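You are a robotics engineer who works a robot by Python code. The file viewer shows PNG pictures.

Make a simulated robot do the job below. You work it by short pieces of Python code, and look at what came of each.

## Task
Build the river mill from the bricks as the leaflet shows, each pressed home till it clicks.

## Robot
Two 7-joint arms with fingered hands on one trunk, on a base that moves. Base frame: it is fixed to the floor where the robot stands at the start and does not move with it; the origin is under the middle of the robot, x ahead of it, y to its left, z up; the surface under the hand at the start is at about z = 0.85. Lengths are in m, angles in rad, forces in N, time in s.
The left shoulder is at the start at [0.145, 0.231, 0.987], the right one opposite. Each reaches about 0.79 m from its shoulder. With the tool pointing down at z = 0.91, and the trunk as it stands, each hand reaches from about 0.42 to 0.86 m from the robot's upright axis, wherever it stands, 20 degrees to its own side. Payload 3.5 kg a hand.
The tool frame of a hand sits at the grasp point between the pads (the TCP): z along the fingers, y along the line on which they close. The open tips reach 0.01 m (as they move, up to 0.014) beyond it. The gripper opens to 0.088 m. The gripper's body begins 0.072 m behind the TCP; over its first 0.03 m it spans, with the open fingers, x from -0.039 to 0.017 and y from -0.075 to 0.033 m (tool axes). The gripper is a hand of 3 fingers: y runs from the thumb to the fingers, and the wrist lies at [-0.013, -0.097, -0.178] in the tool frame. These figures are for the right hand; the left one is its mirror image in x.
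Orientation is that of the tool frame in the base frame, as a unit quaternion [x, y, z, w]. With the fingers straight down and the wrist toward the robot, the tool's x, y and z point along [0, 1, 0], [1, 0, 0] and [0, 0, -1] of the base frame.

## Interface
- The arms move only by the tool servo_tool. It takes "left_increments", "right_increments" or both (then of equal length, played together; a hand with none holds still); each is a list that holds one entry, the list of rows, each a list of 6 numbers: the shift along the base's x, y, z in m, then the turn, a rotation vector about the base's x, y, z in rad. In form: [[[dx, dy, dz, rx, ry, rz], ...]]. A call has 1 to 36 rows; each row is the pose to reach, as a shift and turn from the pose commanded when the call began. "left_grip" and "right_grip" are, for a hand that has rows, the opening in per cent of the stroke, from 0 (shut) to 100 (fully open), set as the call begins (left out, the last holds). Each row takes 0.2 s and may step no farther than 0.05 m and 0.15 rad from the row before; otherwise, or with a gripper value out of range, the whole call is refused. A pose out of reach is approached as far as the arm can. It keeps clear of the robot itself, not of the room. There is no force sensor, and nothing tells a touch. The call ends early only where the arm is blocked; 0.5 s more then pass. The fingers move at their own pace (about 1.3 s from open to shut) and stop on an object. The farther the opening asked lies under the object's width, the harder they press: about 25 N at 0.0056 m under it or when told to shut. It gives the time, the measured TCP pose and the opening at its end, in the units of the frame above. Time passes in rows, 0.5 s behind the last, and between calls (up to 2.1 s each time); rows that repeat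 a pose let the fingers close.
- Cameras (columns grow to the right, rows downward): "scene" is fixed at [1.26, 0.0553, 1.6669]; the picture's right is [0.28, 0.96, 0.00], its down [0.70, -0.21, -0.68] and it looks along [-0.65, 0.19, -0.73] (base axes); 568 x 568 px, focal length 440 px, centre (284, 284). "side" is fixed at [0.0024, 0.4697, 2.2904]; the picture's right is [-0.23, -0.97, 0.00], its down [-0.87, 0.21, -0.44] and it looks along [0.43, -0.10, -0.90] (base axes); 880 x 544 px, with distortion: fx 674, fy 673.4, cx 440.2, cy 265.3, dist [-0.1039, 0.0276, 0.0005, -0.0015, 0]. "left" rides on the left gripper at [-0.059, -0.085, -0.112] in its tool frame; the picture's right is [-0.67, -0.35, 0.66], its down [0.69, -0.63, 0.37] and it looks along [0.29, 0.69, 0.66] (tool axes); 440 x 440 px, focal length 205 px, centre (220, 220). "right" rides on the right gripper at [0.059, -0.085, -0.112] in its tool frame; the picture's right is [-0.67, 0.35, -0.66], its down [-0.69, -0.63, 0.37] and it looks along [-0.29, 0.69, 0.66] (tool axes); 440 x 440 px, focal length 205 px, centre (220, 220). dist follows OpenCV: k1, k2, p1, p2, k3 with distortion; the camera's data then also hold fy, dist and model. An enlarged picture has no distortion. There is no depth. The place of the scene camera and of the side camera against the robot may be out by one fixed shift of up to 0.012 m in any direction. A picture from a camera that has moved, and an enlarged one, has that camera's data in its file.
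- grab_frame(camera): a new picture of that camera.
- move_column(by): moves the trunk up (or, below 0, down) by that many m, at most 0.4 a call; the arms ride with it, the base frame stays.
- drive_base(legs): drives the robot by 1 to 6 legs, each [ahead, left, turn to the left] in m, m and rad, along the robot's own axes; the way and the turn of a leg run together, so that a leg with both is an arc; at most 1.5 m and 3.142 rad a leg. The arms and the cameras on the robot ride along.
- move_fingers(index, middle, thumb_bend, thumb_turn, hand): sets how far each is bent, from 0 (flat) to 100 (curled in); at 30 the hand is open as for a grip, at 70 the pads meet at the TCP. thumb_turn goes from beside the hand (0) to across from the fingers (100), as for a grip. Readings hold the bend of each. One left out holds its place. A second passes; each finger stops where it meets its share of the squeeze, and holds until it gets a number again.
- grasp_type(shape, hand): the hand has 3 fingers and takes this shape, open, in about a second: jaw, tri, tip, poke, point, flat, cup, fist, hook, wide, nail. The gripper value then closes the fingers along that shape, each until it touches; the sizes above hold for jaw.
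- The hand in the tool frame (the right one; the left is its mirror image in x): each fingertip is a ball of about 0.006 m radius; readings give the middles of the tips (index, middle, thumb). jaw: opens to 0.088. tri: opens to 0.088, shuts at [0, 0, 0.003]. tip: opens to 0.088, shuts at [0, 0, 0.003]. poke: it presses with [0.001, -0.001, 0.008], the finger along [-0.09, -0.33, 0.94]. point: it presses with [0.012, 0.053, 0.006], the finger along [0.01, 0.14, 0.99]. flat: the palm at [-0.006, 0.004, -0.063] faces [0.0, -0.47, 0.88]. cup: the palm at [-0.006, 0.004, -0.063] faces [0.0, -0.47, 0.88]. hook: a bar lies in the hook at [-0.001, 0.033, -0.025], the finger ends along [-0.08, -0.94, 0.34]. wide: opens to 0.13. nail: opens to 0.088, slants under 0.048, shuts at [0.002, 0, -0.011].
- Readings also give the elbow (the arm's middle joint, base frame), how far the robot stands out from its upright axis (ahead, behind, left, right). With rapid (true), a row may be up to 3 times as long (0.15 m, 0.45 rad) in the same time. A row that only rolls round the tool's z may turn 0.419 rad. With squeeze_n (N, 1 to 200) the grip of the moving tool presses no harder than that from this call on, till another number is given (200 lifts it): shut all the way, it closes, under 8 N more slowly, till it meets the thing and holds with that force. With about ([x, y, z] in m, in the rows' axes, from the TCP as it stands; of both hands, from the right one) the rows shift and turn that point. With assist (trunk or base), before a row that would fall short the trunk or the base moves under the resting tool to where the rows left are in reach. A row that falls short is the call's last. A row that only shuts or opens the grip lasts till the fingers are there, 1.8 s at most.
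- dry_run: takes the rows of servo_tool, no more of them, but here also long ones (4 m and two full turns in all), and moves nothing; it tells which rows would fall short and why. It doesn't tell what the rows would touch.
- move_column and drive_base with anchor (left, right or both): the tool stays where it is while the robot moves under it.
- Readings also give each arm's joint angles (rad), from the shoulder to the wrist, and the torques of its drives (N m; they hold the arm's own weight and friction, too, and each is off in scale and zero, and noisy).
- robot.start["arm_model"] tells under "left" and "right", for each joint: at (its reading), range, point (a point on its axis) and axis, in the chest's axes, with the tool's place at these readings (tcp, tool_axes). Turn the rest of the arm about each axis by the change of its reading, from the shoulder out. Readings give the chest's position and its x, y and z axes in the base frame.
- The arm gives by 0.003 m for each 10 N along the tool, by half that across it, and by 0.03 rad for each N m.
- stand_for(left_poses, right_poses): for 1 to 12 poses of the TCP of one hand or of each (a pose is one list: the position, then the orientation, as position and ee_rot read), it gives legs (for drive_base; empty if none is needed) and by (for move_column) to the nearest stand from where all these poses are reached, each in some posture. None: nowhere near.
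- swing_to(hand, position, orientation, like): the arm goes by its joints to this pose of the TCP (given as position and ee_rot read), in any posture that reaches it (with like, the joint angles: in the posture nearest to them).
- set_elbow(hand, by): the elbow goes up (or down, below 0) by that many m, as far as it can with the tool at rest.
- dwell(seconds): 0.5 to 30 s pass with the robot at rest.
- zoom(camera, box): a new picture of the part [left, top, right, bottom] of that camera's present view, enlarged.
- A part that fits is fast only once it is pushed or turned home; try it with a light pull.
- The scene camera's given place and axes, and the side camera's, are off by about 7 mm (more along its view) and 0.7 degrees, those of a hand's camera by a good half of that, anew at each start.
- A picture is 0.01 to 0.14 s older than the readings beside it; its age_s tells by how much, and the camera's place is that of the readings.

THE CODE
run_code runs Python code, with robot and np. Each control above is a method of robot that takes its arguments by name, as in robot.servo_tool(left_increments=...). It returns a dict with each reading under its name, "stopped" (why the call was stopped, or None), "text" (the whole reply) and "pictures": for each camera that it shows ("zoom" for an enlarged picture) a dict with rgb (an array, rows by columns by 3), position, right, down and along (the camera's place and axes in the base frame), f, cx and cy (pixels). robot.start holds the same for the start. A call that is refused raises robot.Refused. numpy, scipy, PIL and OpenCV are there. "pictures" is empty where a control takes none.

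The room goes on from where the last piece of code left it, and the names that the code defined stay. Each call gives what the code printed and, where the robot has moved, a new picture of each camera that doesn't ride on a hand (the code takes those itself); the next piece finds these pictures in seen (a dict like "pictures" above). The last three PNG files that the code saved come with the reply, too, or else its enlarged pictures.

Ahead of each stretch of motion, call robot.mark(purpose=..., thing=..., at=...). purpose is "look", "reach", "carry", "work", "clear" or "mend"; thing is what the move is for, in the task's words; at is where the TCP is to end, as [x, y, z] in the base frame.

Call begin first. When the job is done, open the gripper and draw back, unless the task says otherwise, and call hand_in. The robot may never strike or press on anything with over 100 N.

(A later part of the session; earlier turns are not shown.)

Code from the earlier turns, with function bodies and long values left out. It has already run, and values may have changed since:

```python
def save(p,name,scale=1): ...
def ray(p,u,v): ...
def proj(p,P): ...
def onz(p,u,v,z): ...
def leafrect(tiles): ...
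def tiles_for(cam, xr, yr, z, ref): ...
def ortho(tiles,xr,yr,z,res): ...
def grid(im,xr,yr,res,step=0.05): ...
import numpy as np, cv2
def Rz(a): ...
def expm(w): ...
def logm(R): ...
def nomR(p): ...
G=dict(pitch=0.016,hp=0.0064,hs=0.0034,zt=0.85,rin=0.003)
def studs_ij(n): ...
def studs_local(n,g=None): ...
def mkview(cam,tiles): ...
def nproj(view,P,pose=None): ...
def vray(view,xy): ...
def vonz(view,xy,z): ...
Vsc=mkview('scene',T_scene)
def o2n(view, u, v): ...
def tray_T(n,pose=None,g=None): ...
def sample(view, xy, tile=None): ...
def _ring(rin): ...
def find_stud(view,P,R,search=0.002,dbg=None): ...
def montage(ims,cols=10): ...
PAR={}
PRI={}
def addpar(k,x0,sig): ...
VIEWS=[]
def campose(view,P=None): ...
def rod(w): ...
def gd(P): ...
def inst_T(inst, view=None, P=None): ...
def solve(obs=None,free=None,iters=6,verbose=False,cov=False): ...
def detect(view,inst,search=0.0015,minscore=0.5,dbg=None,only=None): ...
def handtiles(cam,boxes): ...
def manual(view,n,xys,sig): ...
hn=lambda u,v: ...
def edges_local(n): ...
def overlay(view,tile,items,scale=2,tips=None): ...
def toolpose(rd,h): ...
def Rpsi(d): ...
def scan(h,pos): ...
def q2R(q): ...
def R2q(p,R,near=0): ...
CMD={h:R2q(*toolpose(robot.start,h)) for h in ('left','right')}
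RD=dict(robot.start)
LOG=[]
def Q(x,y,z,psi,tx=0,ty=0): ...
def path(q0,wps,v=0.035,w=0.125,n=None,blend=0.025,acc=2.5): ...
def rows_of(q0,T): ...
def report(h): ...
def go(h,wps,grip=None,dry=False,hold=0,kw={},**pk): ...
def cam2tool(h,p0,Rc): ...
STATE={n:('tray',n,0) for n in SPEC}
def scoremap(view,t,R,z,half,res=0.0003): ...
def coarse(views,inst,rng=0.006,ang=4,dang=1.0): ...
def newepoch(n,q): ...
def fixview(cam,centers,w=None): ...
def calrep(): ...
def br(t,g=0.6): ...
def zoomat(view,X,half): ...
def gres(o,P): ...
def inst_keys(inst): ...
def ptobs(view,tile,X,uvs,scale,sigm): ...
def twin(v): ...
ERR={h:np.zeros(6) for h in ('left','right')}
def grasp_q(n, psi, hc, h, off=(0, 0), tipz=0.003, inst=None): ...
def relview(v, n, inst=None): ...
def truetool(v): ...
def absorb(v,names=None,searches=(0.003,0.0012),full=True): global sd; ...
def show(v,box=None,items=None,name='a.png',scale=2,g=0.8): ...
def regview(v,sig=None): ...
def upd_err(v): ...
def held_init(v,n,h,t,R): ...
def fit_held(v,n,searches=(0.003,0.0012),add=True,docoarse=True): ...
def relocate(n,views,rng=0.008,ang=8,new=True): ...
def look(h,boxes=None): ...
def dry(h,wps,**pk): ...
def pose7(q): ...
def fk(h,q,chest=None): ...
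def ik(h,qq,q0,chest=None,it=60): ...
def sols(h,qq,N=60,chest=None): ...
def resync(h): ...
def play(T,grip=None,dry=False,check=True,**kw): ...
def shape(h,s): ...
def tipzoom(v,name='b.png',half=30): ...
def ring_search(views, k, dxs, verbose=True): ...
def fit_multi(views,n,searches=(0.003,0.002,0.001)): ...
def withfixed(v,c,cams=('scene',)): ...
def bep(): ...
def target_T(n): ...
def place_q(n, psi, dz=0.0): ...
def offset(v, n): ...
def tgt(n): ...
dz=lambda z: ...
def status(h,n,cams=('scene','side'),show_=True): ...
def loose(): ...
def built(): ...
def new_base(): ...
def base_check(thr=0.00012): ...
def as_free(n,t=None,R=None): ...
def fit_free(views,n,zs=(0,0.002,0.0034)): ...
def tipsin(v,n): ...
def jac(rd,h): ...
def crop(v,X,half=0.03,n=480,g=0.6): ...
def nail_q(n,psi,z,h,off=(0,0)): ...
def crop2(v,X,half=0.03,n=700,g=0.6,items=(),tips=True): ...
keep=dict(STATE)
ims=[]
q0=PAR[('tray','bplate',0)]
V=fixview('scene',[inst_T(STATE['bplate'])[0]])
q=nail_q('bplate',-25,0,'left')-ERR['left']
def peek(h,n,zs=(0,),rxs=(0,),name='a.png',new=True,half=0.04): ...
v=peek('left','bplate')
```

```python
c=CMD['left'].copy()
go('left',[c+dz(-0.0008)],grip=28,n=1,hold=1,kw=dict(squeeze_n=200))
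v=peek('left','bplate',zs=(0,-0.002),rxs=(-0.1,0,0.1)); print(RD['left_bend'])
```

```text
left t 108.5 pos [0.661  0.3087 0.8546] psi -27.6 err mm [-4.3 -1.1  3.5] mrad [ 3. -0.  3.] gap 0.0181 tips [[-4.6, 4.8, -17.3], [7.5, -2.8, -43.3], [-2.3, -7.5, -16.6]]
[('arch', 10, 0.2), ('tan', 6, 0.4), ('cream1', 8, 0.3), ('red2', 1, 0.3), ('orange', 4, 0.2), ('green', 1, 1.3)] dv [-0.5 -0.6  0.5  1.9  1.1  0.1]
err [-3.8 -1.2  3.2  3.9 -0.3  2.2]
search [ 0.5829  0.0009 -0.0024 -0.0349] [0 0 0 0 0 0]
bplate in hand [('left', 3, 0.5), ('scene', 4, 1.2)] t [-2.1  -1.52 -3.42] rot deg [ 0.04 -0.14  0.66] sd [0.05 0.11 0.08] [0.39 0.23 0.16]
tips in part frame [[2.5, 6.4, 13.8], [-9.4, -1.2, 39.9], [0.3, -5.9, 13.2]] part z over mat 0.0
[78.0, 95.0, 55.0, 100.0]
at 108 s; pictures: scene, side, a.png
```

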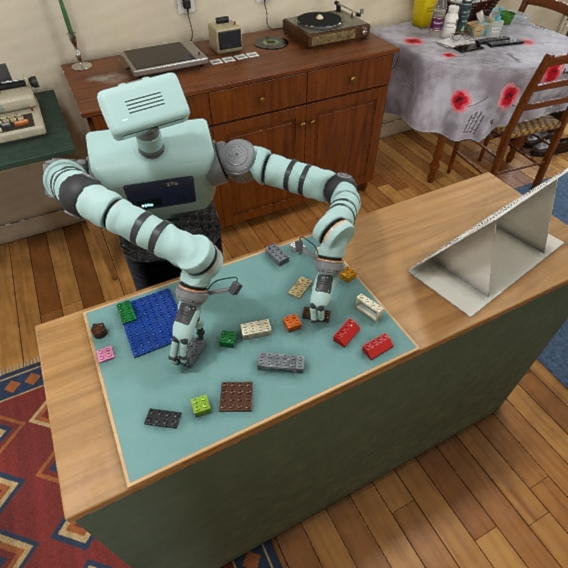

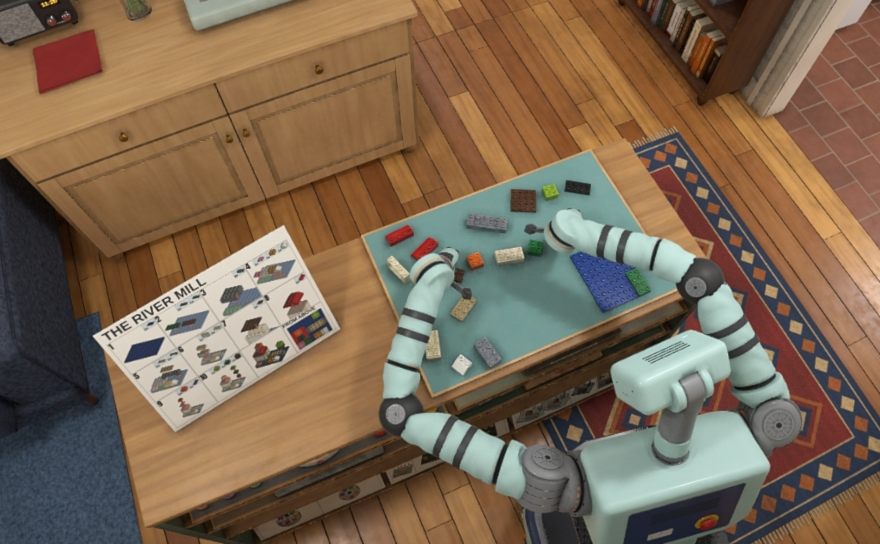

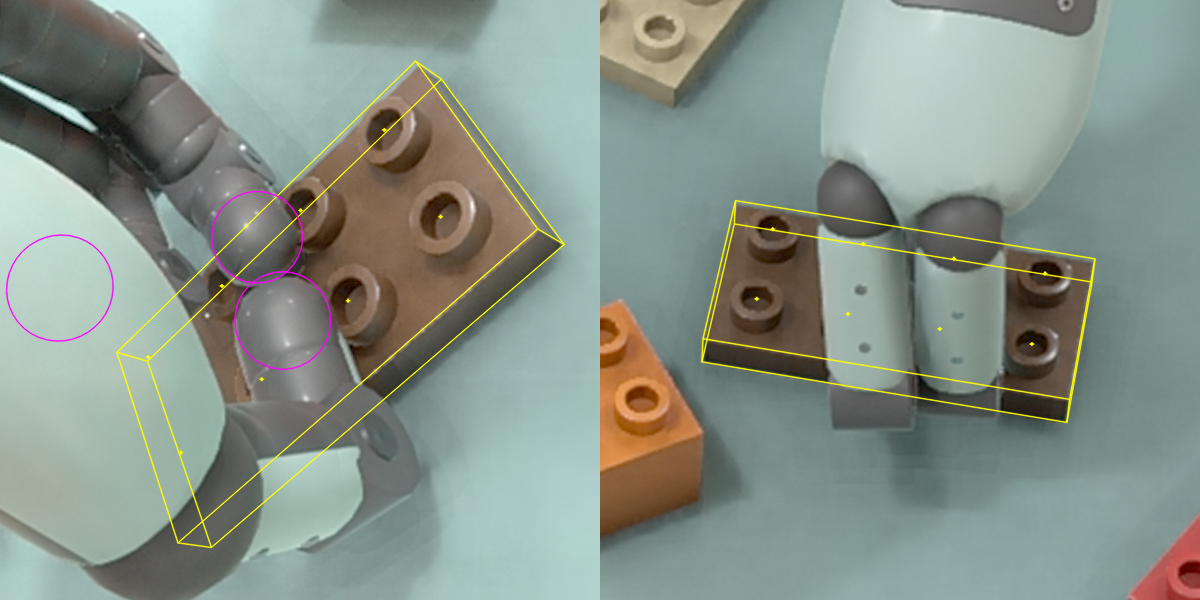

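```python
for i in range(45,len(LOG)):
    rd,cm=LOG[i]; print(i,rd['t'],rd['right_position'],rd['right_finger_gap'],(np.array(rd['right_fingertips'])*1e3).round(1).tolist(),rd['chest position'])
vr=peek('right','gray1',zs=(0,0.003,0.007),new=False,half=0.05)
```

```text
45 90.5 [0.6898, 0.0161, 0.8708] 0.051 [[4.6, 32.2, 3.3], [-8.6, 32.4, 3.8], [0.7, -33.1, 2.1]] [0.0841, 0.0138, 0.9812]
46 91.4 [0.6887, 0.0188, 0.8783] 0.0504 [[5.4, 31.6, 4.6], [-8.6, 32.4, 3.8], [0.8, -31.9, 3.8]] [0.0844, 0.014, 0.9812]
47 95.5 [0.689, 0.0189, 0.8781] 0.0504 [[5.4, 31.6, 4.6], [-8.6, 32.4, 3.8], [0.8, -31.9, 3.8]] [0.0848, 0.0144, 0.9811]
48 97.2 [0.6888, 0.0188, 0.8779] 0.0504 [[4.8, 30.2, 3.1], [-9.5, 31.4, 4.1], [-0.5, -34.1, 2.3]] [0.0842, 0.0142, 0.9813]
49 98.7 [0.6885, 0.0184, 0.8783] 0.0502 [[4.7, 30.5, 2.8], [-9.5, 31.4, 4.1], [-0.5, -34.1, 2.3]] [0.0839, 0.0148, 0.982]
50 100.6 [0.6892, 0.0179, 0.8775] 0.0502 [[4.7, 30.5, 2.8], [-9.4, 31.1, 3.1], [-0.5, -34.1, 2.3]] [0.085, 0.0141, 0.9812]
51 107.2 [0.6892, 0.0178, 0.8777] 0.0501 [[4.3, 32.3, 3.3], [-9.4, 31.4, 3.1], [0.6, -33.0, 2.3]] [0.0849, 0.014, 0.9813]
52 108.5 [0.689, 0.0179, 0.8777] 0.0501 [[4.3, 32.3, 3.3], [-9.4, 31.4, 3.1], [0.6, -33.0, 2.3]] [0.0853, 0.0139, 0.9803]
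[('base', 34, 0.3), ('big', 16, 0.3), ('black', 6, 0.7), ('lime', 4, 0.2), ('green', 2, 0.4)] dv [-0.3 -0.6  0.4 -1.2  0.1  0.1]
err [-0.7  0.9 -0.2 -3.7 -1.9 -7.5]
search [ 8.382e-01 -3.000e-04  6.000e-04  0.000e+00] [0.    0.    0.007 0.    0.    0.   ]
gray1 in hand [('right', 7, 1.0), ('scene', 6, 2.0)] t [-1.91 -0.16 19.96] rot deg [0.11 0.15 0.72] sd [0.11 0.06 0.04] [0.13 0.26 0.08]
tips in part frame [[32.4, 6.6, 16.6], [31.6, -7.1, 16.9], [-32.9, 2.3, 17.6]] part z over mat 0.0
at 108 s; pictures: a.png
```

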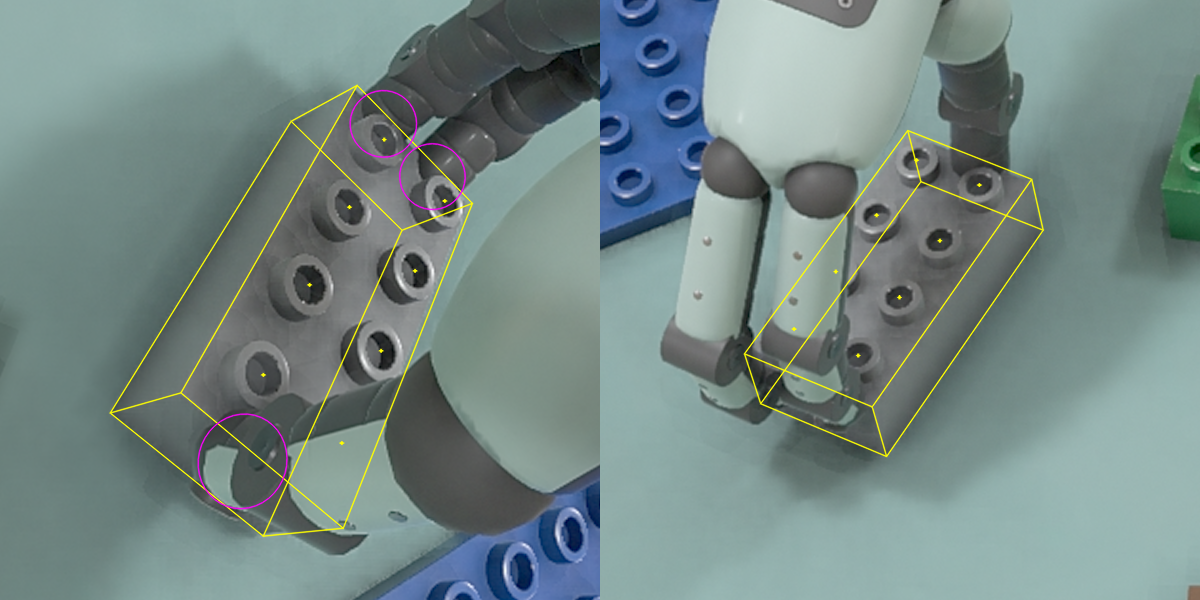

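```python
t,R=inst_T(STATE['gray1'],vr); newepoch('gray1',[t[0],t[1],np.arctan2(R[1,0],R[0,0])])
ERR['right']=np.array([-0.0008,0.001,-0.0012,-0.002,-0.001,-0.0075])
q=grasp_q('gray1',-41,0.0095,'right')-ERR['right']; print((q-CMD['right']).round(4))
robot.mark(purpose='mend',thing='grey 2x4 brick',at=[float(x) for x in q[:3]])
c=CMD['right'].copy()
play({'right':np.array([c,(c+q)/2,q])},{'right':78})
go('right',[q],grip=0,n=1,kw=dict(squeeze_n=1.5))
vr=peek('right','gray1',half=0.05); print(RD['right_joint torques'])
```

```text
[-0.0007 -0.0007 -0.0065  0.0013 -0.004  -0.0088]
right t 110.7 pos [0.687  0.0172 0.8717] psi -40.4 err mm [-0.9  0.7  0.3] mrad [-9. -4.  2.] gap 0.0701 tips [[5.7, 40.4, 3.8], [-9.5, 40.1, 3.0], [-0.5, -41.2, 3.1]]
right t 111.6 pos [0.6867 0.0171 0.8714] psi -40.4 err mm [-1.2  0.6 -0. ] mrad [-9. -4.  2.] gap 0.0577 tips [[4.2, 33.8, 2.5], [-9.9, 33.2, 4.0], [-0.6, -36.2, 3.7]]
[('base', 29, 0.3), ('big', 16, 0.3), ('black', 4, 0.7), ('lime', 4, 0.4), ('green', 2, 0.9)] dv [-0.4 -0.3  0.1  0.3 -0.8 -0.1]
err [-1.3  0.5 -0.8 -6.3 -5.8  1.8]
search [ 1.0868e+00 -1.2000e-03 -6.0000e-04  0.0000e+00] [0 0 0 0 0 0]
gray1 in hand [('right', 7, 0.9), ('scene', 6, 1.7)] t [-0.89 -1.17 12.84] rot deg [0.1  0.08 0.06] sd [0.1  0.05 0.04] [0.13 0.25 0.08]
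tips in part frame [[34.8, 5.5, 10.6], [34.4, -8.6, 9.1], [-35.1, -0.1, 8.8]] part z over mat 0.0
[14.46, 3.57, 3.66, -3.59, 0.03, 0.18, 0.13]
at 112 s; pictures: scene, side, a.png
```

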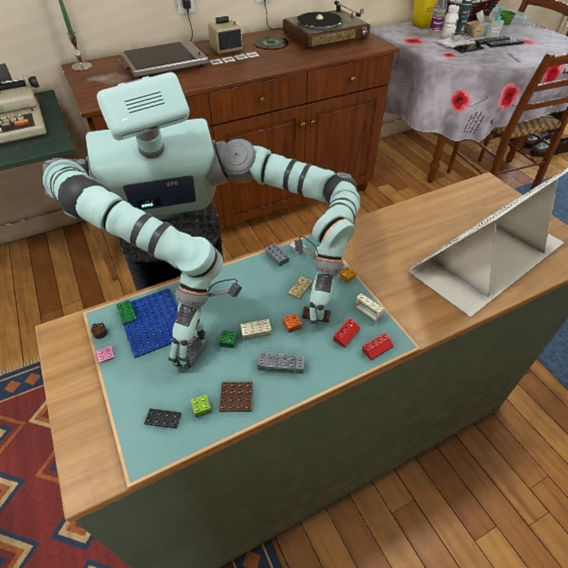

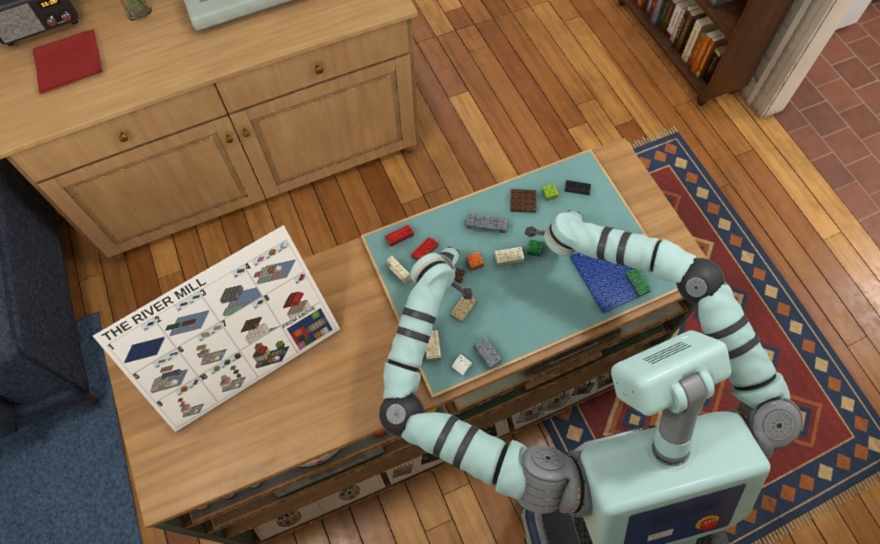

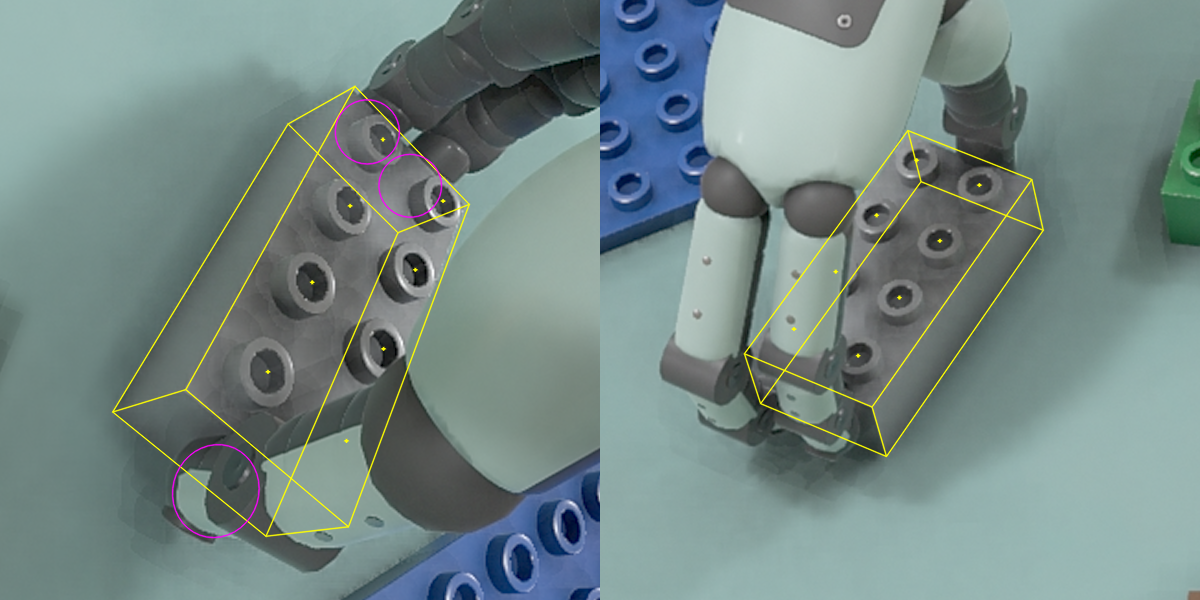

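```python
c=CMD['right'].copy()
go('right',[c],grip=69.5,n=1,kw=dict(squeeze_n=200)); print(RD['right_joint torques'])
vr=peek('right','gray1',half=0.05,new=False)
go('right',[c+dz(0.008)],n=2); print(RD['right_joint torques'])
vr=peek('right','gray1',zs=(0,0.004,0.008),half=0.05,new=False)
```

```text
right t 112.4 pos [0.6867 0.0173 0.8712] psi -40.4 err mm [-1.2  0.8 -0.2] mrad [-9. -4.  2.] gap 0.062 tips [[5.1, 37.3, 3.1], [-10.4, 36.6, 3.3], [-0.1, -37.9, 2.4]]
[14.72, 5.06, 3.16, -4.5, -0.38, 0.08, 0.12]
[('base', 29, 0.3), ('big', 16, 0.3), ('black', 3, 0.8), ('lime', 4, 0.3), ('green', 2, 0.8)] dv [-0.6 -0.3  0.   0.2 -0.9  0. ]
err [-1.4  0.8 -1.1 -5.9 -4.6  2.1]
search [ 1.1094e+00  6.0000e-04 -3.0000e-04  0.0000e+00] [0 0 0 0 0 0]
gray1 in hand [('right', 7, 1.1), ('scene', 6, 1.1)] t [-1.12 -0.51 12.71] rot deg [-0.05  0.07  0.23] sd [0.1  0.05 0.04] [0.13 0.25 0.08]
tips in part frame [[37.7, 6.7, 9.8], [37.2, -8.8, 9.6], [-37.5, 0.5, 10.1]] part z over mat -0.1
right t 113.1 pos [0.6877 0.0168 0.8802] psi -40.4 err mm [-0.2  0.3  0.8] mrad [-7. -5.  2.] gap 0.0621 tips [[5.1, 37.3, 3.1], [-10.4, 36.6, 3.3], [-0.1, -37.9, 2.4]]
[14.54, 4.14, 3.27, -4.45, -0.4, 0.07, 0.15]
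[('base', 33, 0.3), ('big', 16, 0.3), ('black', 7, 0.7), ('lime', 4, 0.3), ('green', 2, 0.5)] dv [-0.2  0.4 -0.3  0.1 -1.3  1. ]
err [-0.5  0.7 -1.1 -4.8 -5.2  1.2]
search [ 1.158e+00  0.000e+00 -3.000e-04  0.000e+00] [0.    0.    0.008 0.    0.    0.   ]
gray1 in hand [('right', 7, 0.8), ('scene', 6, 0.7)] t [-1.42 -0.39 20.61] rot deg [-0.06  0.03  0.14] sd [0.1  0.06 0.04] [0.13 0.25 0.08]
tips in part frame [[37.5, 7.0, 17.7], [37.0, -8.5, 17.5], [-37.6, 0.9, 18.0]] part z over mat -0.0
at 113 s; pictures: scene, side, a.png
```

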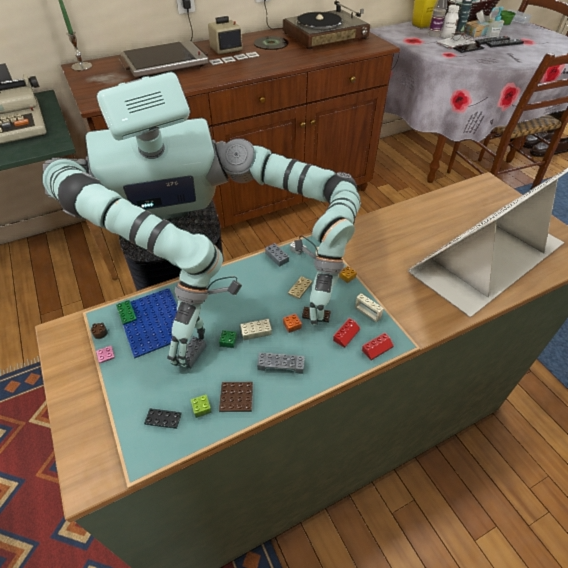

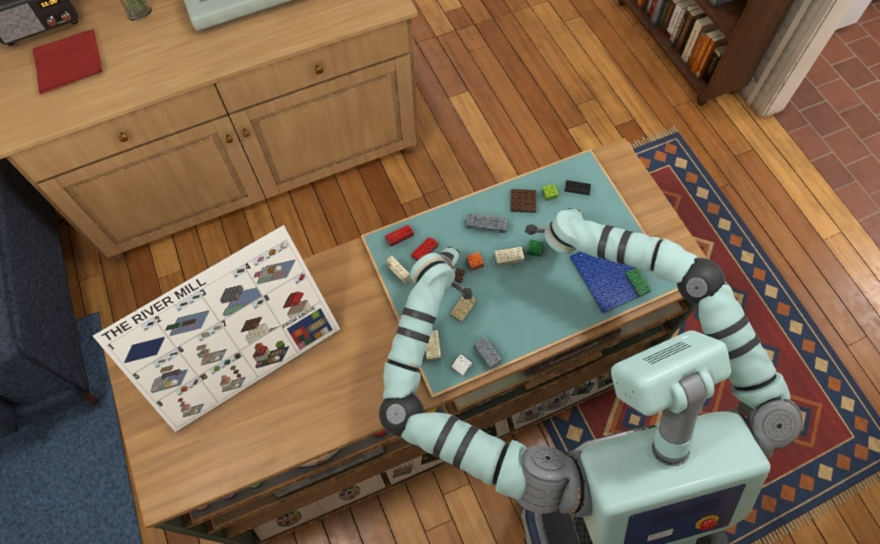

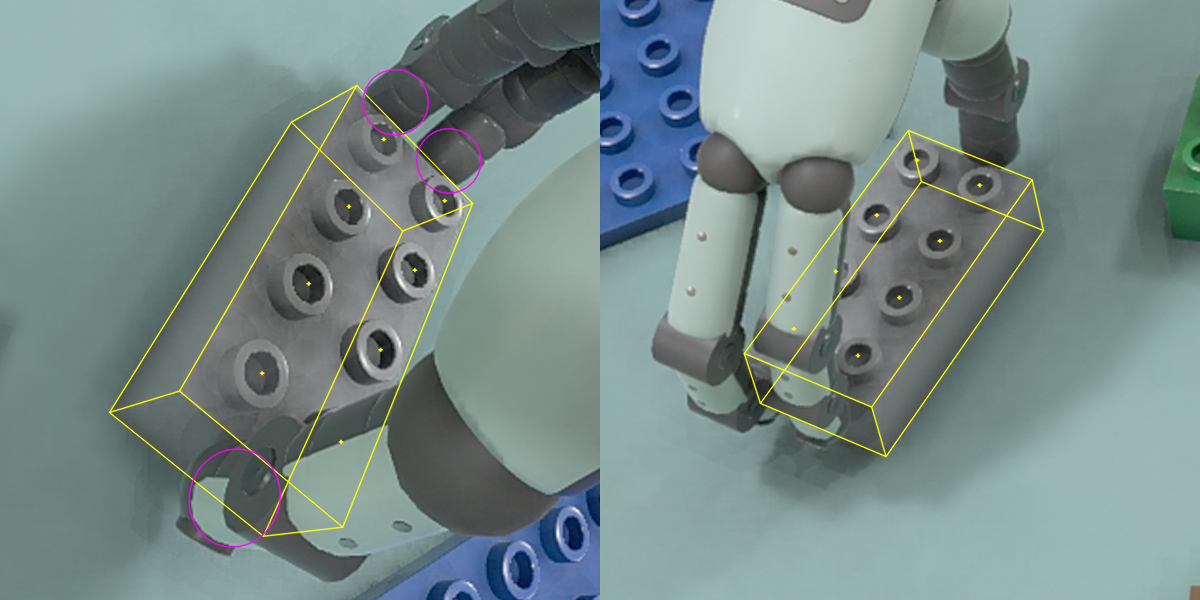

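```python
def wrench(i,refs,h='right',mom=False):
    rd=LOG[i][0]; t0=np.mean([LOG[j][0][h+'_joint torques'] for j in refs],0); d=np.array(rd[h+'_joint torques'])-t0
    Jv,Jw,R=jac(rd,h); sg=np.array([0.3,0.3,0.15,0.15,0.04,0.04,0.04])
    A=np.hstack([Jv,Jw]) if mom else Jv
    A=A/sg[:,None]; F=-np.linalg.lstsq(A,d/sg,rcond=None)[0]; C=np.sqrt(np.diag(np.linalg.inv(A.T@A)))
    return (R.T@F[:3]).round(1),np.round((d/sg+A@F),1)
print(len(LOG))
refs=[39,41,47,48,55,56]
for i in list(range(39,len(LOG))): print(i,LOG[i][0]['t'],LOG[i][0]['right_finger_gap'],*wrench(i,refs))
print()
for i in range(7,18): print(i,LOG[i][0]['right_finger_gap'],*wrench(i,[13,16]))
print()
for i in range(25,32): print(i,LOG[i][0]['right_finger_gap'],*wrench(i,[25,28,31]))
print()
for i in range(47,53): print(i,LOG[i][0]['left_finger_gap'],*wrench(i,[47,50],'left'))
```

```text
57
39 80.0 0.0757 [0.  0.2 0.1] [ 0.4  0.8 -0.5 -0.1  0.6 -0.3 -0. ]
40 81.5 0.0559 [ 0.2  2.3 -2.2] [ 0.1 -0.3 -0.2 -0.1  0.  -0.  -0.2]
41 83.2 0.0445 [-0.2 -0.2 -0.2] [ 1.3  0.7 -1.1  1.2  0.5 -0.4  0.8]
42 87.3 0.0711 [-0.3  0.  -0.5] [-0.5 -1.1  0.1 -1.  -0.1  0.3 -0.5]
43 88.5 0.0571 [-0.   0.9 -1.9] [-0.  -0.1  0.3  0.6 -0.4  0.  -0.2]
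44 89.5 0.0561 [-0.   0.7 -0.8] [-1.1  0.4  0.7 -1.5  0.4  0.1 -0.5]
45 90.5 0.051 [-0.4  1.9 -4.4] [-0.1 -0.9  0.2  0.3 -0.5  0.2 -0.1]
46 91.4 0.0504 [ 0.2  0.  -0.5] [-0.6 -1.2 -0.2 -2.1  0.4  0.3 -0.3]
47 95.5 0.0504 [-0.   0.2  0.3] [-0.1  0.2  0.3  0.4 -0.2  0.   0.1]
48 97.2 0.0504 [-0.1  0.2  0.3] [-0.3 -1.1  0.3 -0.1 -0.5  0.4  0.4]
49 98.7 0.0502 [ 0.4  1.2 -0.4] [ 0.4 -0.4 -0.7 -0.4  0.3 -0.1  0.1]
50 100.6 0.0502 [-0.   1.3 -1.1] [-0.  -0.5 -0.  -0.1 -0.1  0.3  0.9]
51 107.2 0.0501 [-0.3  3.1 -3.2] [ 0.   0.3 -0.4 -0.8  0.6 -0.   0.6]
52 108.5 0.0501 [-1.   3.3 -3.3] [-0.2  1.7 -0.1 -0.8  1.  -0.2  0.9]
53 110.7 0.0701 [-0.2  0.4  0.3] [-0.   0.7  0.5  1.1 -0.4  0.   0.5]
54 111.6 0.0577 [ 0.2  1.8 -1.2] [ 0.2 -0.3  0.   0.5 -0.3  0.   0. ]
55 112.4 0.062 [ 0.3 -0.2 -0.1] [-0.5  1.   0.3 -0.7  0.4 -0.3 -0.9]
56 113.1 0.0621 [-0.1 -0.1 -0.4] [-0.8 -1.6  0.6 -0.6 -0.7  0.5 -0.4]

7 0.072 [ 0.1 -0.1 -2.7] [ 0.4 -1.5 -0.  -1.5  0.1  0.5  0.6]
8 0.051 [-0.2 -0.2 -7.9] [ 0.5 -1.5 -0.4  0.3 -0.7  0.5  0.3]
9 0.073 [ 0.1 -0.2 -2.3] [ 0.7 -1.9 -0.1 -2.2  0.3  0.5  0.5]
10 0.0626 [ 0.1 -0.4 -1.9] [-0.2 -1.5  0.5 -1.6  0.1  0.5  0.4]
11 0.056 [-0.1 -0.4 -7.4] [ 0.8 -1.2 -0.6  0.  -0.4  0.3 -0.2]
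12 0.0571 [ -0.3   0.  -10.8] [ 0.5 -1.  -0.5  0.8 -0.7  0.3 -0.1]
13 0.057 [-0.2  0.   0.1] [ 0.5 -0.5 -0.3 -0.9  0.3  0.  -0.2]
14 0.0695 [ 0.3  0.6 -2.9] [-0.1 -1.6  0.5 -1.5 -0.1  0.6  0.6]
15 0.0626 [ 0.1 -0.2 -3.2] [-0.1 -1.7  0.1 -0.1 -0.7  0.5 -0.3]
16 0.0592 [ 0.2 -0.  -0.1] [-0.5  0.5  0.3  0.9 -0.3 -0.   0.2]
17 0.0684 [ 0.2 -0.2 -1.9] [ 0.3 -2.2  0.1 -1.2 -0.4  0.9  1.2]

25 0.0414 [-0.   0.2  0.1] [-0.1 -0.7 -0.2 -1.5  0.8  0.2 -0.1]
26 0.0413 [ 0.7  0.1 -1.4] [-0.1  1.6 -0.2  1.1 -0.1 -0.5  0.4]
27 0.0266 [-1.4 -0.7 -4.4] [ 0.9  0.2 -0.8  0.5  0.1 -0.4 -0.5]
28 0.0019 [0.2 0.2 0.3] [ 1.2  0.4 -0.8  1.3 -0.5 -0.3  0.5]
29 0.0414 [-1.  -0.3 -1.2] [-0.4  0.8  0.  -0.1  0.5 -0.4 -0.5]
30 0.0212 [-1.3 -0.6 -6.5] [-0.2  0.5  0.2  0.7 -0.1 -0.4 -1.5]
31 0.0001 [-0.2 -0.4 -0.4] [-1.1  0.3  1.   0.3 -0.3  0.1 -0.4]

47 0.0419 [ 0.1  0.1 -0.2] [ 1.4 -0.9 -0.4 -0.7  0.1 -0.5  0.8]
48 0.039 [ 1.2  0.7 -6.1] [ 0.9  3.7 -2.2  0.8  0.   1.1 -0.8]
49 0.0122 [  0.7  -1.  -11.9] [ 3.8  2.7 -3.4  1.5 -0.3  0.7 -2.5]
50 0.0 [-0.1 -0.1  0.2] [-1.4  0.9  0.4  0.7 -0.1  0.5 -0.8]
51 0.0403 [ 0.8  0.6 -0.9] [ 1.5  0.4 -1.  -0.9  0.5  0.1 -1. ]
52 0.0181 [ 5.4  1.4 -5.3] [ 3.7  3.2 -3.7  1.7  0.   0.9 -4.1]
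at 113 s; pictures: none, as the robot has not moved
```

```python
c=CMD['right'].copy()-dz(0.008)
go('right',[c],n=2)
go('right',[c],grip=66.3,n=1); print(wrench(len(LOG)-1,refs))
go('right',[c+dz(0.008)],n=2); print(wrench(len(LOG)-1,refs))
vr=peek('right','gray1',zs=(0,-0.004,-0.008),half=0.05,new=False)
```

```text
right t 113.8 pos [0.687  0.0154 0.8729] psi -40.4 err mm [-0.9 -1.1  1.5] mrad [-9. -4.  2.] gap 0.0621 tips [[5.1, 37.3, 3.1], [-10.4, 36.6, 3.3], [-0.1, -37.9, 2.4]]
right t 114.7 pos [0.6873 0.0164 0.8736] psi -40.4 err mm [-0.6 -0.1  2.2] mrad [-8. -6.  2.] gap 0.0551 tips [[5.6, 33.9, 2.4], [-8.5, 34.6, 2.3], [0.0, -32.7, 3.9]]
(array([ 0.1,  1.8, -1.5]), array([-0.4, -0.9,  0.6,  0.4, -0.9,  0.3, -0.3]))
right t 115.6 pos [0.6875 0.0148 0.8845] psi -40.5 err mm [-0.4 -1.7  5.1] mrad [-5. -9. -0.] gap 0.0539 tips [[5.1, 33.6, 2.9], [-9.0, 33.9, 2.4], [-0.2, -34.3, 1.0]]
(array([-0.3,  0.1, -6.8]), array([-0.5, -0.6,  1.4,  2.1, -1.7,  0.4, -0.2]))
[('base', 35, 0.3), ('big', 16, 0.3), ('black', 5, 0.7), ('lime', 4, 0.3), ('green', 2, 0.4)] dv [-0.8 -0.2 -1.3  0.3 -0.3  0.3]
err [-0.6  0.4  2.9 -5.2 -8.7  1.4]
search [0.4965 0.0024 0.0018 0.    ] [0 0 0 0 0 0]
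gray1 in hand [('right', 6, 0.7), ('scene', 6, 1.7)] t [-1.44 -0.08 24.56] rot deg [-0.    0.08 -0.52] sd [0.11 0.06 0.05] [0.15 0.28 0.09]
tips in part frame [[33.5, 6.6, 21.9], [33.8, -7.5, 22.4], [-34.4, 1.3, 23.3]] part z over mat 0.0
at 116 s; pictures: scene, side, a.png
```

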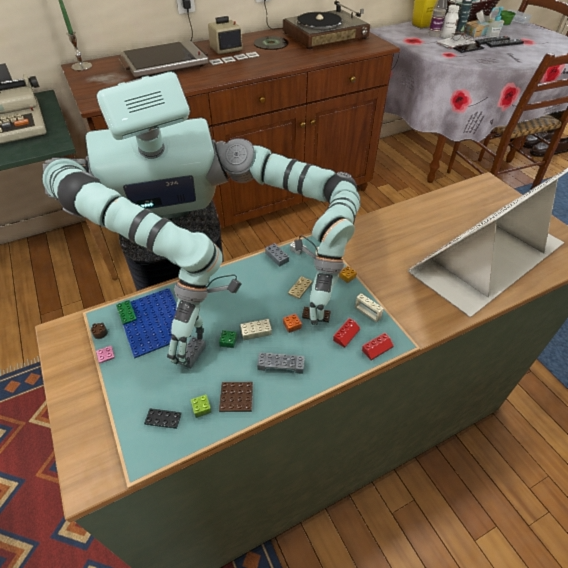

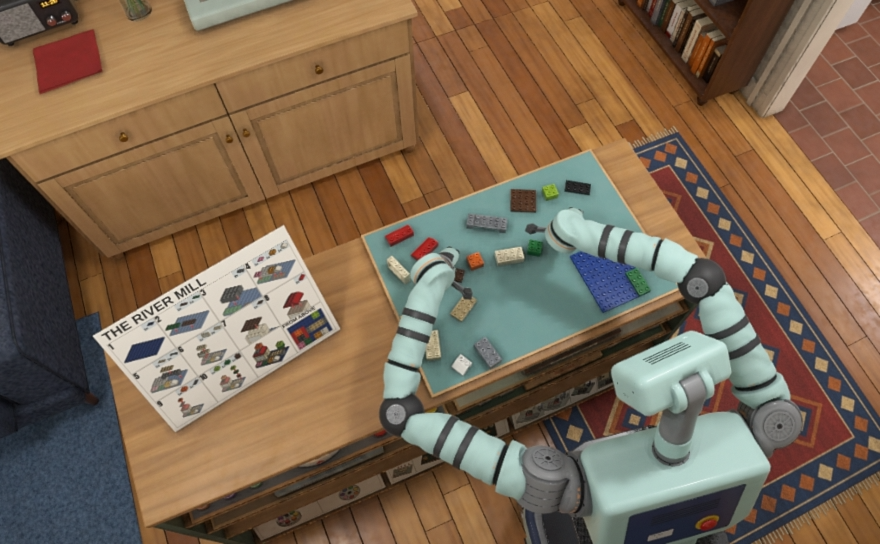

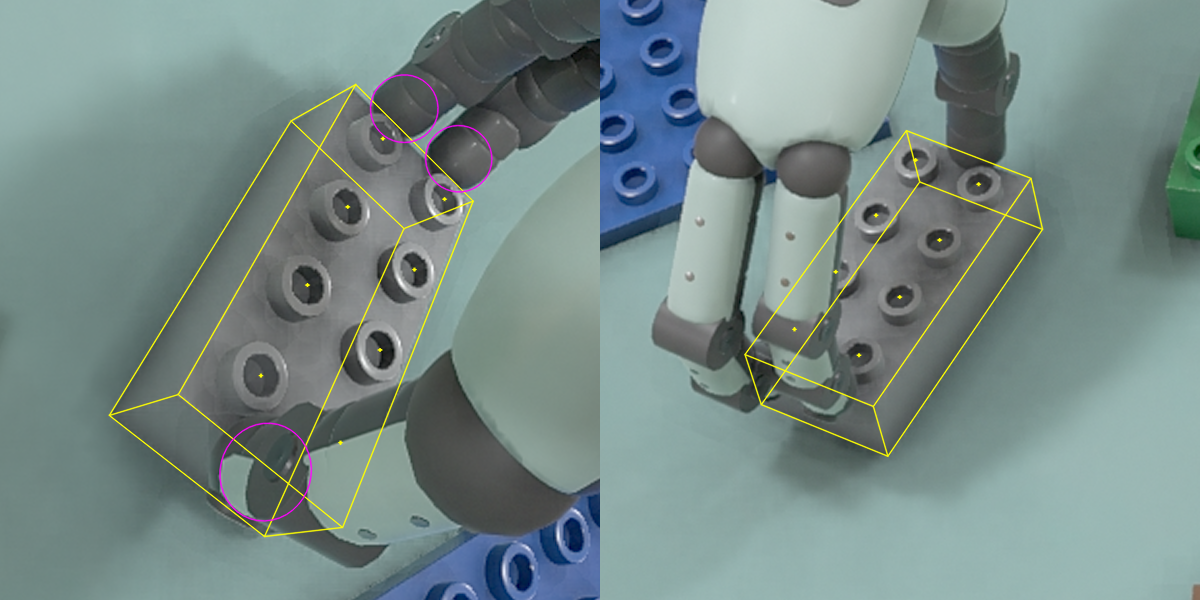

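```python
tp,tR=truetool(vr); T_=tp+vr['tips']@tR.T
vl=look('left')
z1=zoomat(Vsc,T_[0]+[0,0,0.012],16); z2=zoomat(Vsc,T_[2]+[0,0,0.012],16)
z3=zoomat(vl,tp+[0,0,0.015],37); z4=zoomat(vr,T_[2],30)
f=lambda z:cv2.resize(br(z,0.5)['rgb'],(750,750),interpolation=cv2.INTER_CUBIC)
save(np.vstack([np.hstack([f(z1),f(z2)]),np.hstack([f(z3),f(z4)])]),'c5.png')
print(RD['right_bend'],RD['text'][:1500])
```

```text
[45.0, 45.0, 46.0, 99.0] t: 115.6
left_position: [0.6613, 0.3083, 0.8576]
left_ee_rot: [0.856, 0.517, 0.0, -0.003]
left_finger_gap: 0.0219
left_shape: nail
left_bend: [71.0, 93.0, 50.0, 100.0]
left_fingertips: [[-0.0023, 0.0174, -0.01], [0.008, -0.0025, -0.0402], [-0.0016, -0.0167, -0.013]]
left_joint angles: [1.353, 1.279, -0.606, 1.569, 1.848, -1.47, 0.497]
left_joint torques: [6.32, 4.35, 3.77, 0.36, 0.12, -0.25, -0.02]
left_elbow: [0.3309, 0.4707, 0.9588]
right_position: [0.6875, 0.0148, 0.8845]
right_ee_rot: [0.908, 0.419, 0.003, 0.003]
right_finger_gap: 0.0539
right_shape: jaw
right_bend: [45.0, 45.0, 46.0, 99.0]
right_fingertips: [[0.0051, 0.0336, 0.0029], [-0.009, 0.0339, 0.0024], [-0.0002, -0.0343, 0.001]]
right_joint angles: [2.45, 0.34, -2.044, 0.983, -1.876, 1.634, -1.88]
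right_joint torques: [11.12, 2.9, 2.87, -2.48, 0.19, 0.23, 0.11]
right_elbow: [0.4055, -0.1507, 1.1134]
right joints allow a turn about the tool's z of: [0.175, -1.222]
trunk travel left (down, up): [-0.075, 0.38]
robot x, y, heading: [0.0014, 0.0013, -0.001]
stands out: [0.734, 0.244, 0.556, 0.288]
chest position: [0.0846, 0.0131, 0.9824]
chest axes: [[0.9292, -0.0052, -0.3695], [0.0, 0.9999, -0.0141], [0.3695, 0.0131, 0.9291]]
at 116 s; pictures: c5.png
```

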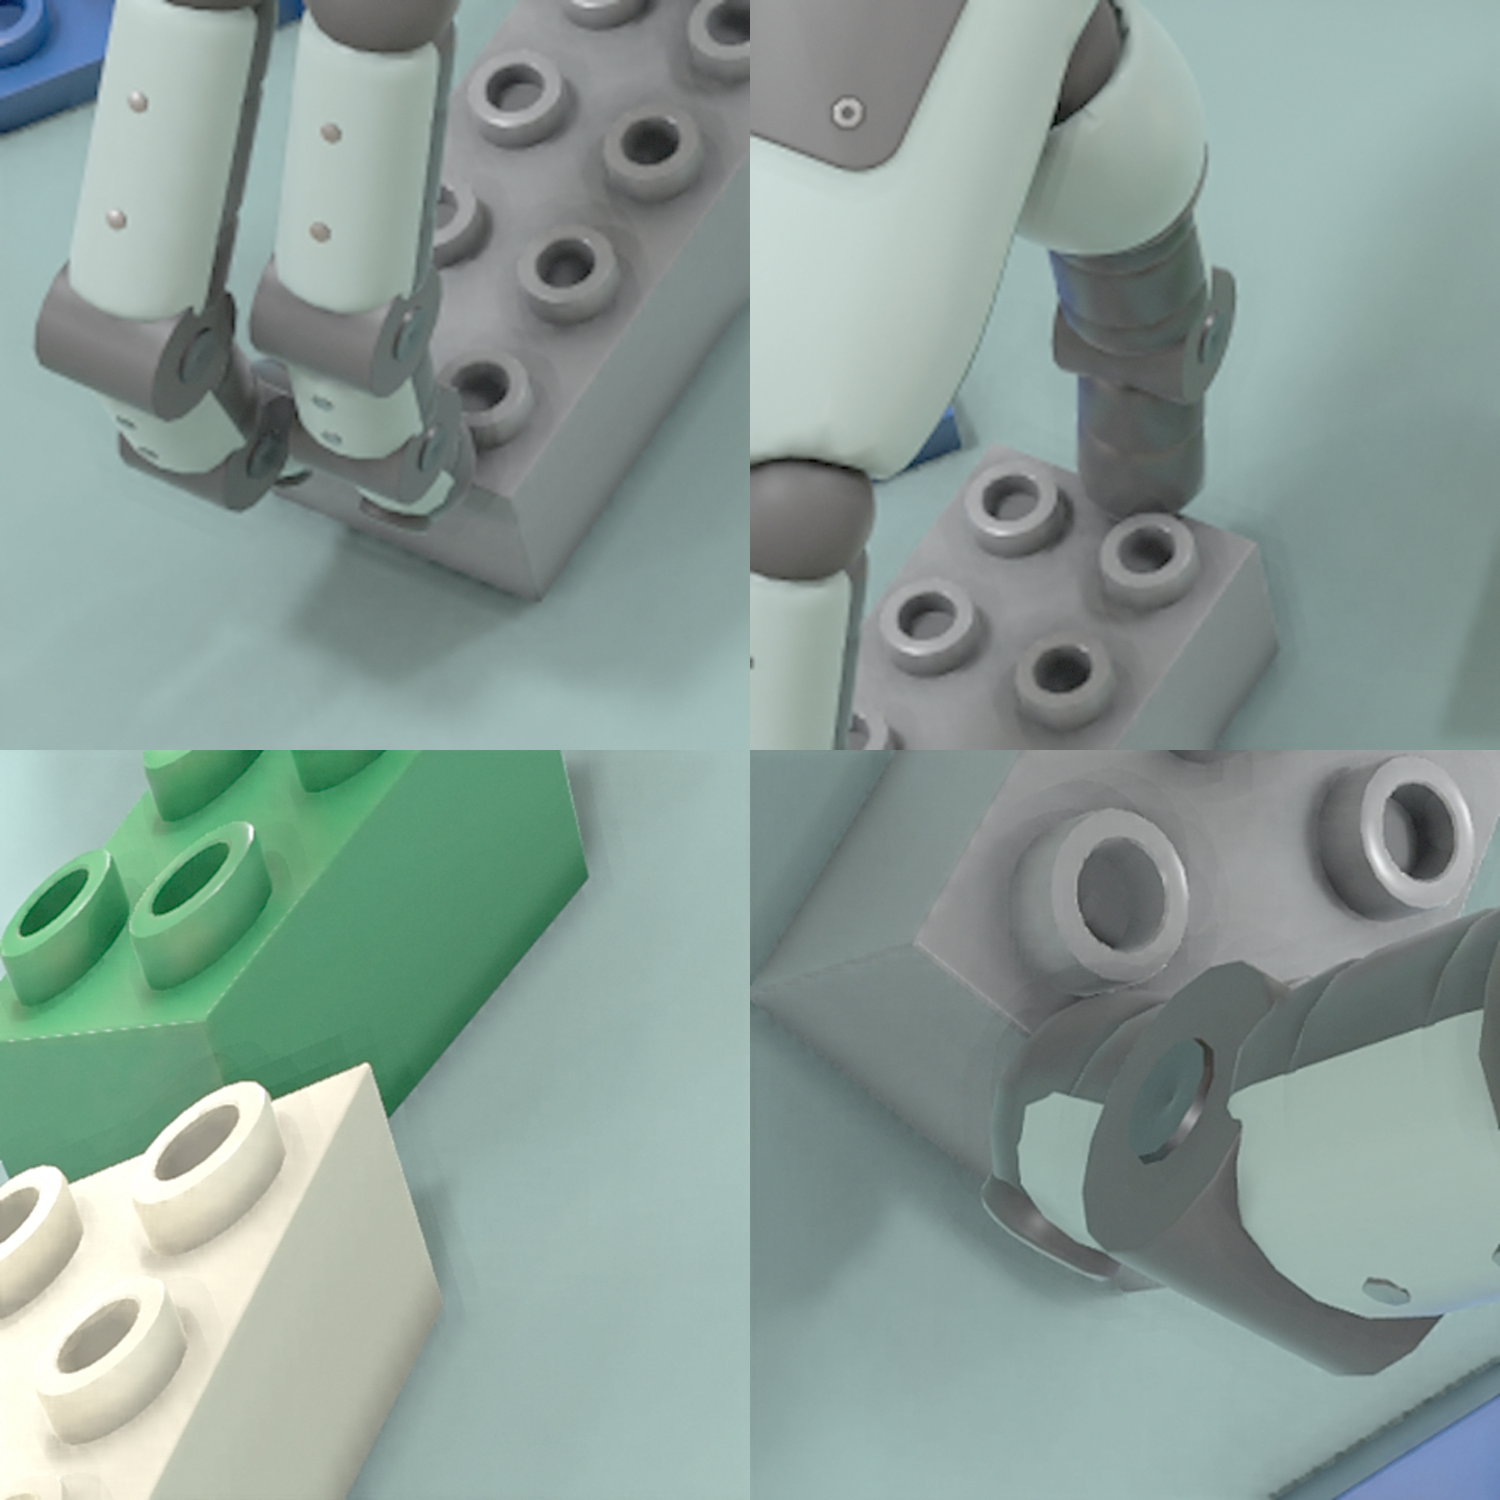

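```python
t,R=inst_T(STATE['gray1'],vr); newepoch('gray1',[t[0],t[1],np.arctan2(R[1,0],R[0,0])])
v=peek('left','bplate',zs=(0,0.003),new=False,name='b.png'); t,R=inst_T(STATE['bplate'],v); newepoch('bplate',[t[0],t[1],np.arctan2(R[1,0],R[0,0])])
print(PAR[STATE['bplate']].round(4))
ERR['left']=np.array([-0.0034,-0.002,0.0017,0.0034,-0.0002,0.0006])
q=nail_q('bplate',-25,0,'left')-ERR['left']; q[2]=G['zt']-0.0059
cl=CMD['left'].copy(); cr=CMD['right'].copy()
park=Q(0.56,-0.30,1.03,-25)
TR=path(cr,[cr+dz(0.004),cr+dz(0.07),park]); 
TL=np.array([cl+dz(0.008),cl+dz(0.013),q+dz(0.013),q+dz(0.010),q+dz(0.005),q+dz(0.002),q])
robot.mark(purpose='mend',thing='brown 2x4 plate',at=[float(x) for x in q[:3]])
play({'left':TL,'right':TR},{'left':46,'right':85})
v=peek('left','bplate'); print(wrench(len(LOG)-1,[47,50],'left'))
```

```text
[('arch', 11, 0.3), ('tan', 6, 0.3), ('cream1', 8, 0.2), ('red2', 1, 0.4), ('orange', 4, 0.2), ('green', 2, 0.3)] dv [-1.4  0.4 -0.1 -0.1 -0.1  0.5]
err [-4.7 -2.1  5.8  4.8 -1.5  0.1]
search [ 7.288e-01 -1.200e-03  6.000e-04  0.000e+00] [0.    0.    0.003 0.    0.    0.   ]
bplate in hand [('left', 5, 0.7), ('scene', 4, 1.0)] t [-0.96 -1.11 -0.86] rot deg [ 0.25 -0.06  0.65] sd [0.04 0.06 0.05] [0.3  0.15 0.1 ]
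tips in part frame [[1.1, 18.5, 9.1], [-8.8, -1.5, 39.4], [0.9, -15.6, 12.2]] part z over mat 0.1
[ 0.6592  0.3074 -2.0686]
left t 119.2 pos [0.66   0.3084 0.8523] psi -28.7 err mm [-2.9 -1.6  0.5] mrad [ 3. -3. -2.] gap 0.0405 tips [[-0.7, 26.4, -11.3], [8.0, -2.5, -40.2], [-0.8, -27.1, -12.3]]
right t 119.2 pos [ 0.5607 -0.3007  1.0308] psi -25.2 err mm [ 0.7 -0.7  0.8] mrad [-0. -7. -3.] gap 0.0751 tips [[5.9, 43.1, 3.1], [-8.6, 42.8, 3.7], [0.3, -44.9, 2.4]]
[('arch', 10, 0.4), ('tan', 5, 0.3), ('cream1', 8, 0.3), ('orange', 4, 0.1), ('green', 2, 0.3)] dv [-1.3 -1.5 -0.6  0.8  1.   1.1]
err [-3.4 -2.1  1.6  2.1 -3.1 -0.6]
search [0.8137 0.     0.     0.    ] [0 0 0 0 0 0]
bplate in hand [('left', 5, 0.5), ('scene', 4, 0.9)] t [-0.63 -0.02 -4.39] rot deg [-0.07  0.06 -0.08] sd [0.04 0.07 0.05] [0.3  0.15 0.11]
tips in part frame [[0.1, 26.4, 7.0], [-8.7, -2.5, 35.8], [0.1, -27.1, 7.9]] part z over mat 0.1
(array([ 0.7,  0.7, -1.2]), array([ 1.9,  1.2, -1.6,  1.2, -0.4,  0.2, -0.6]))
at 119 s; pictures: scene, side, b.png, a.png
```

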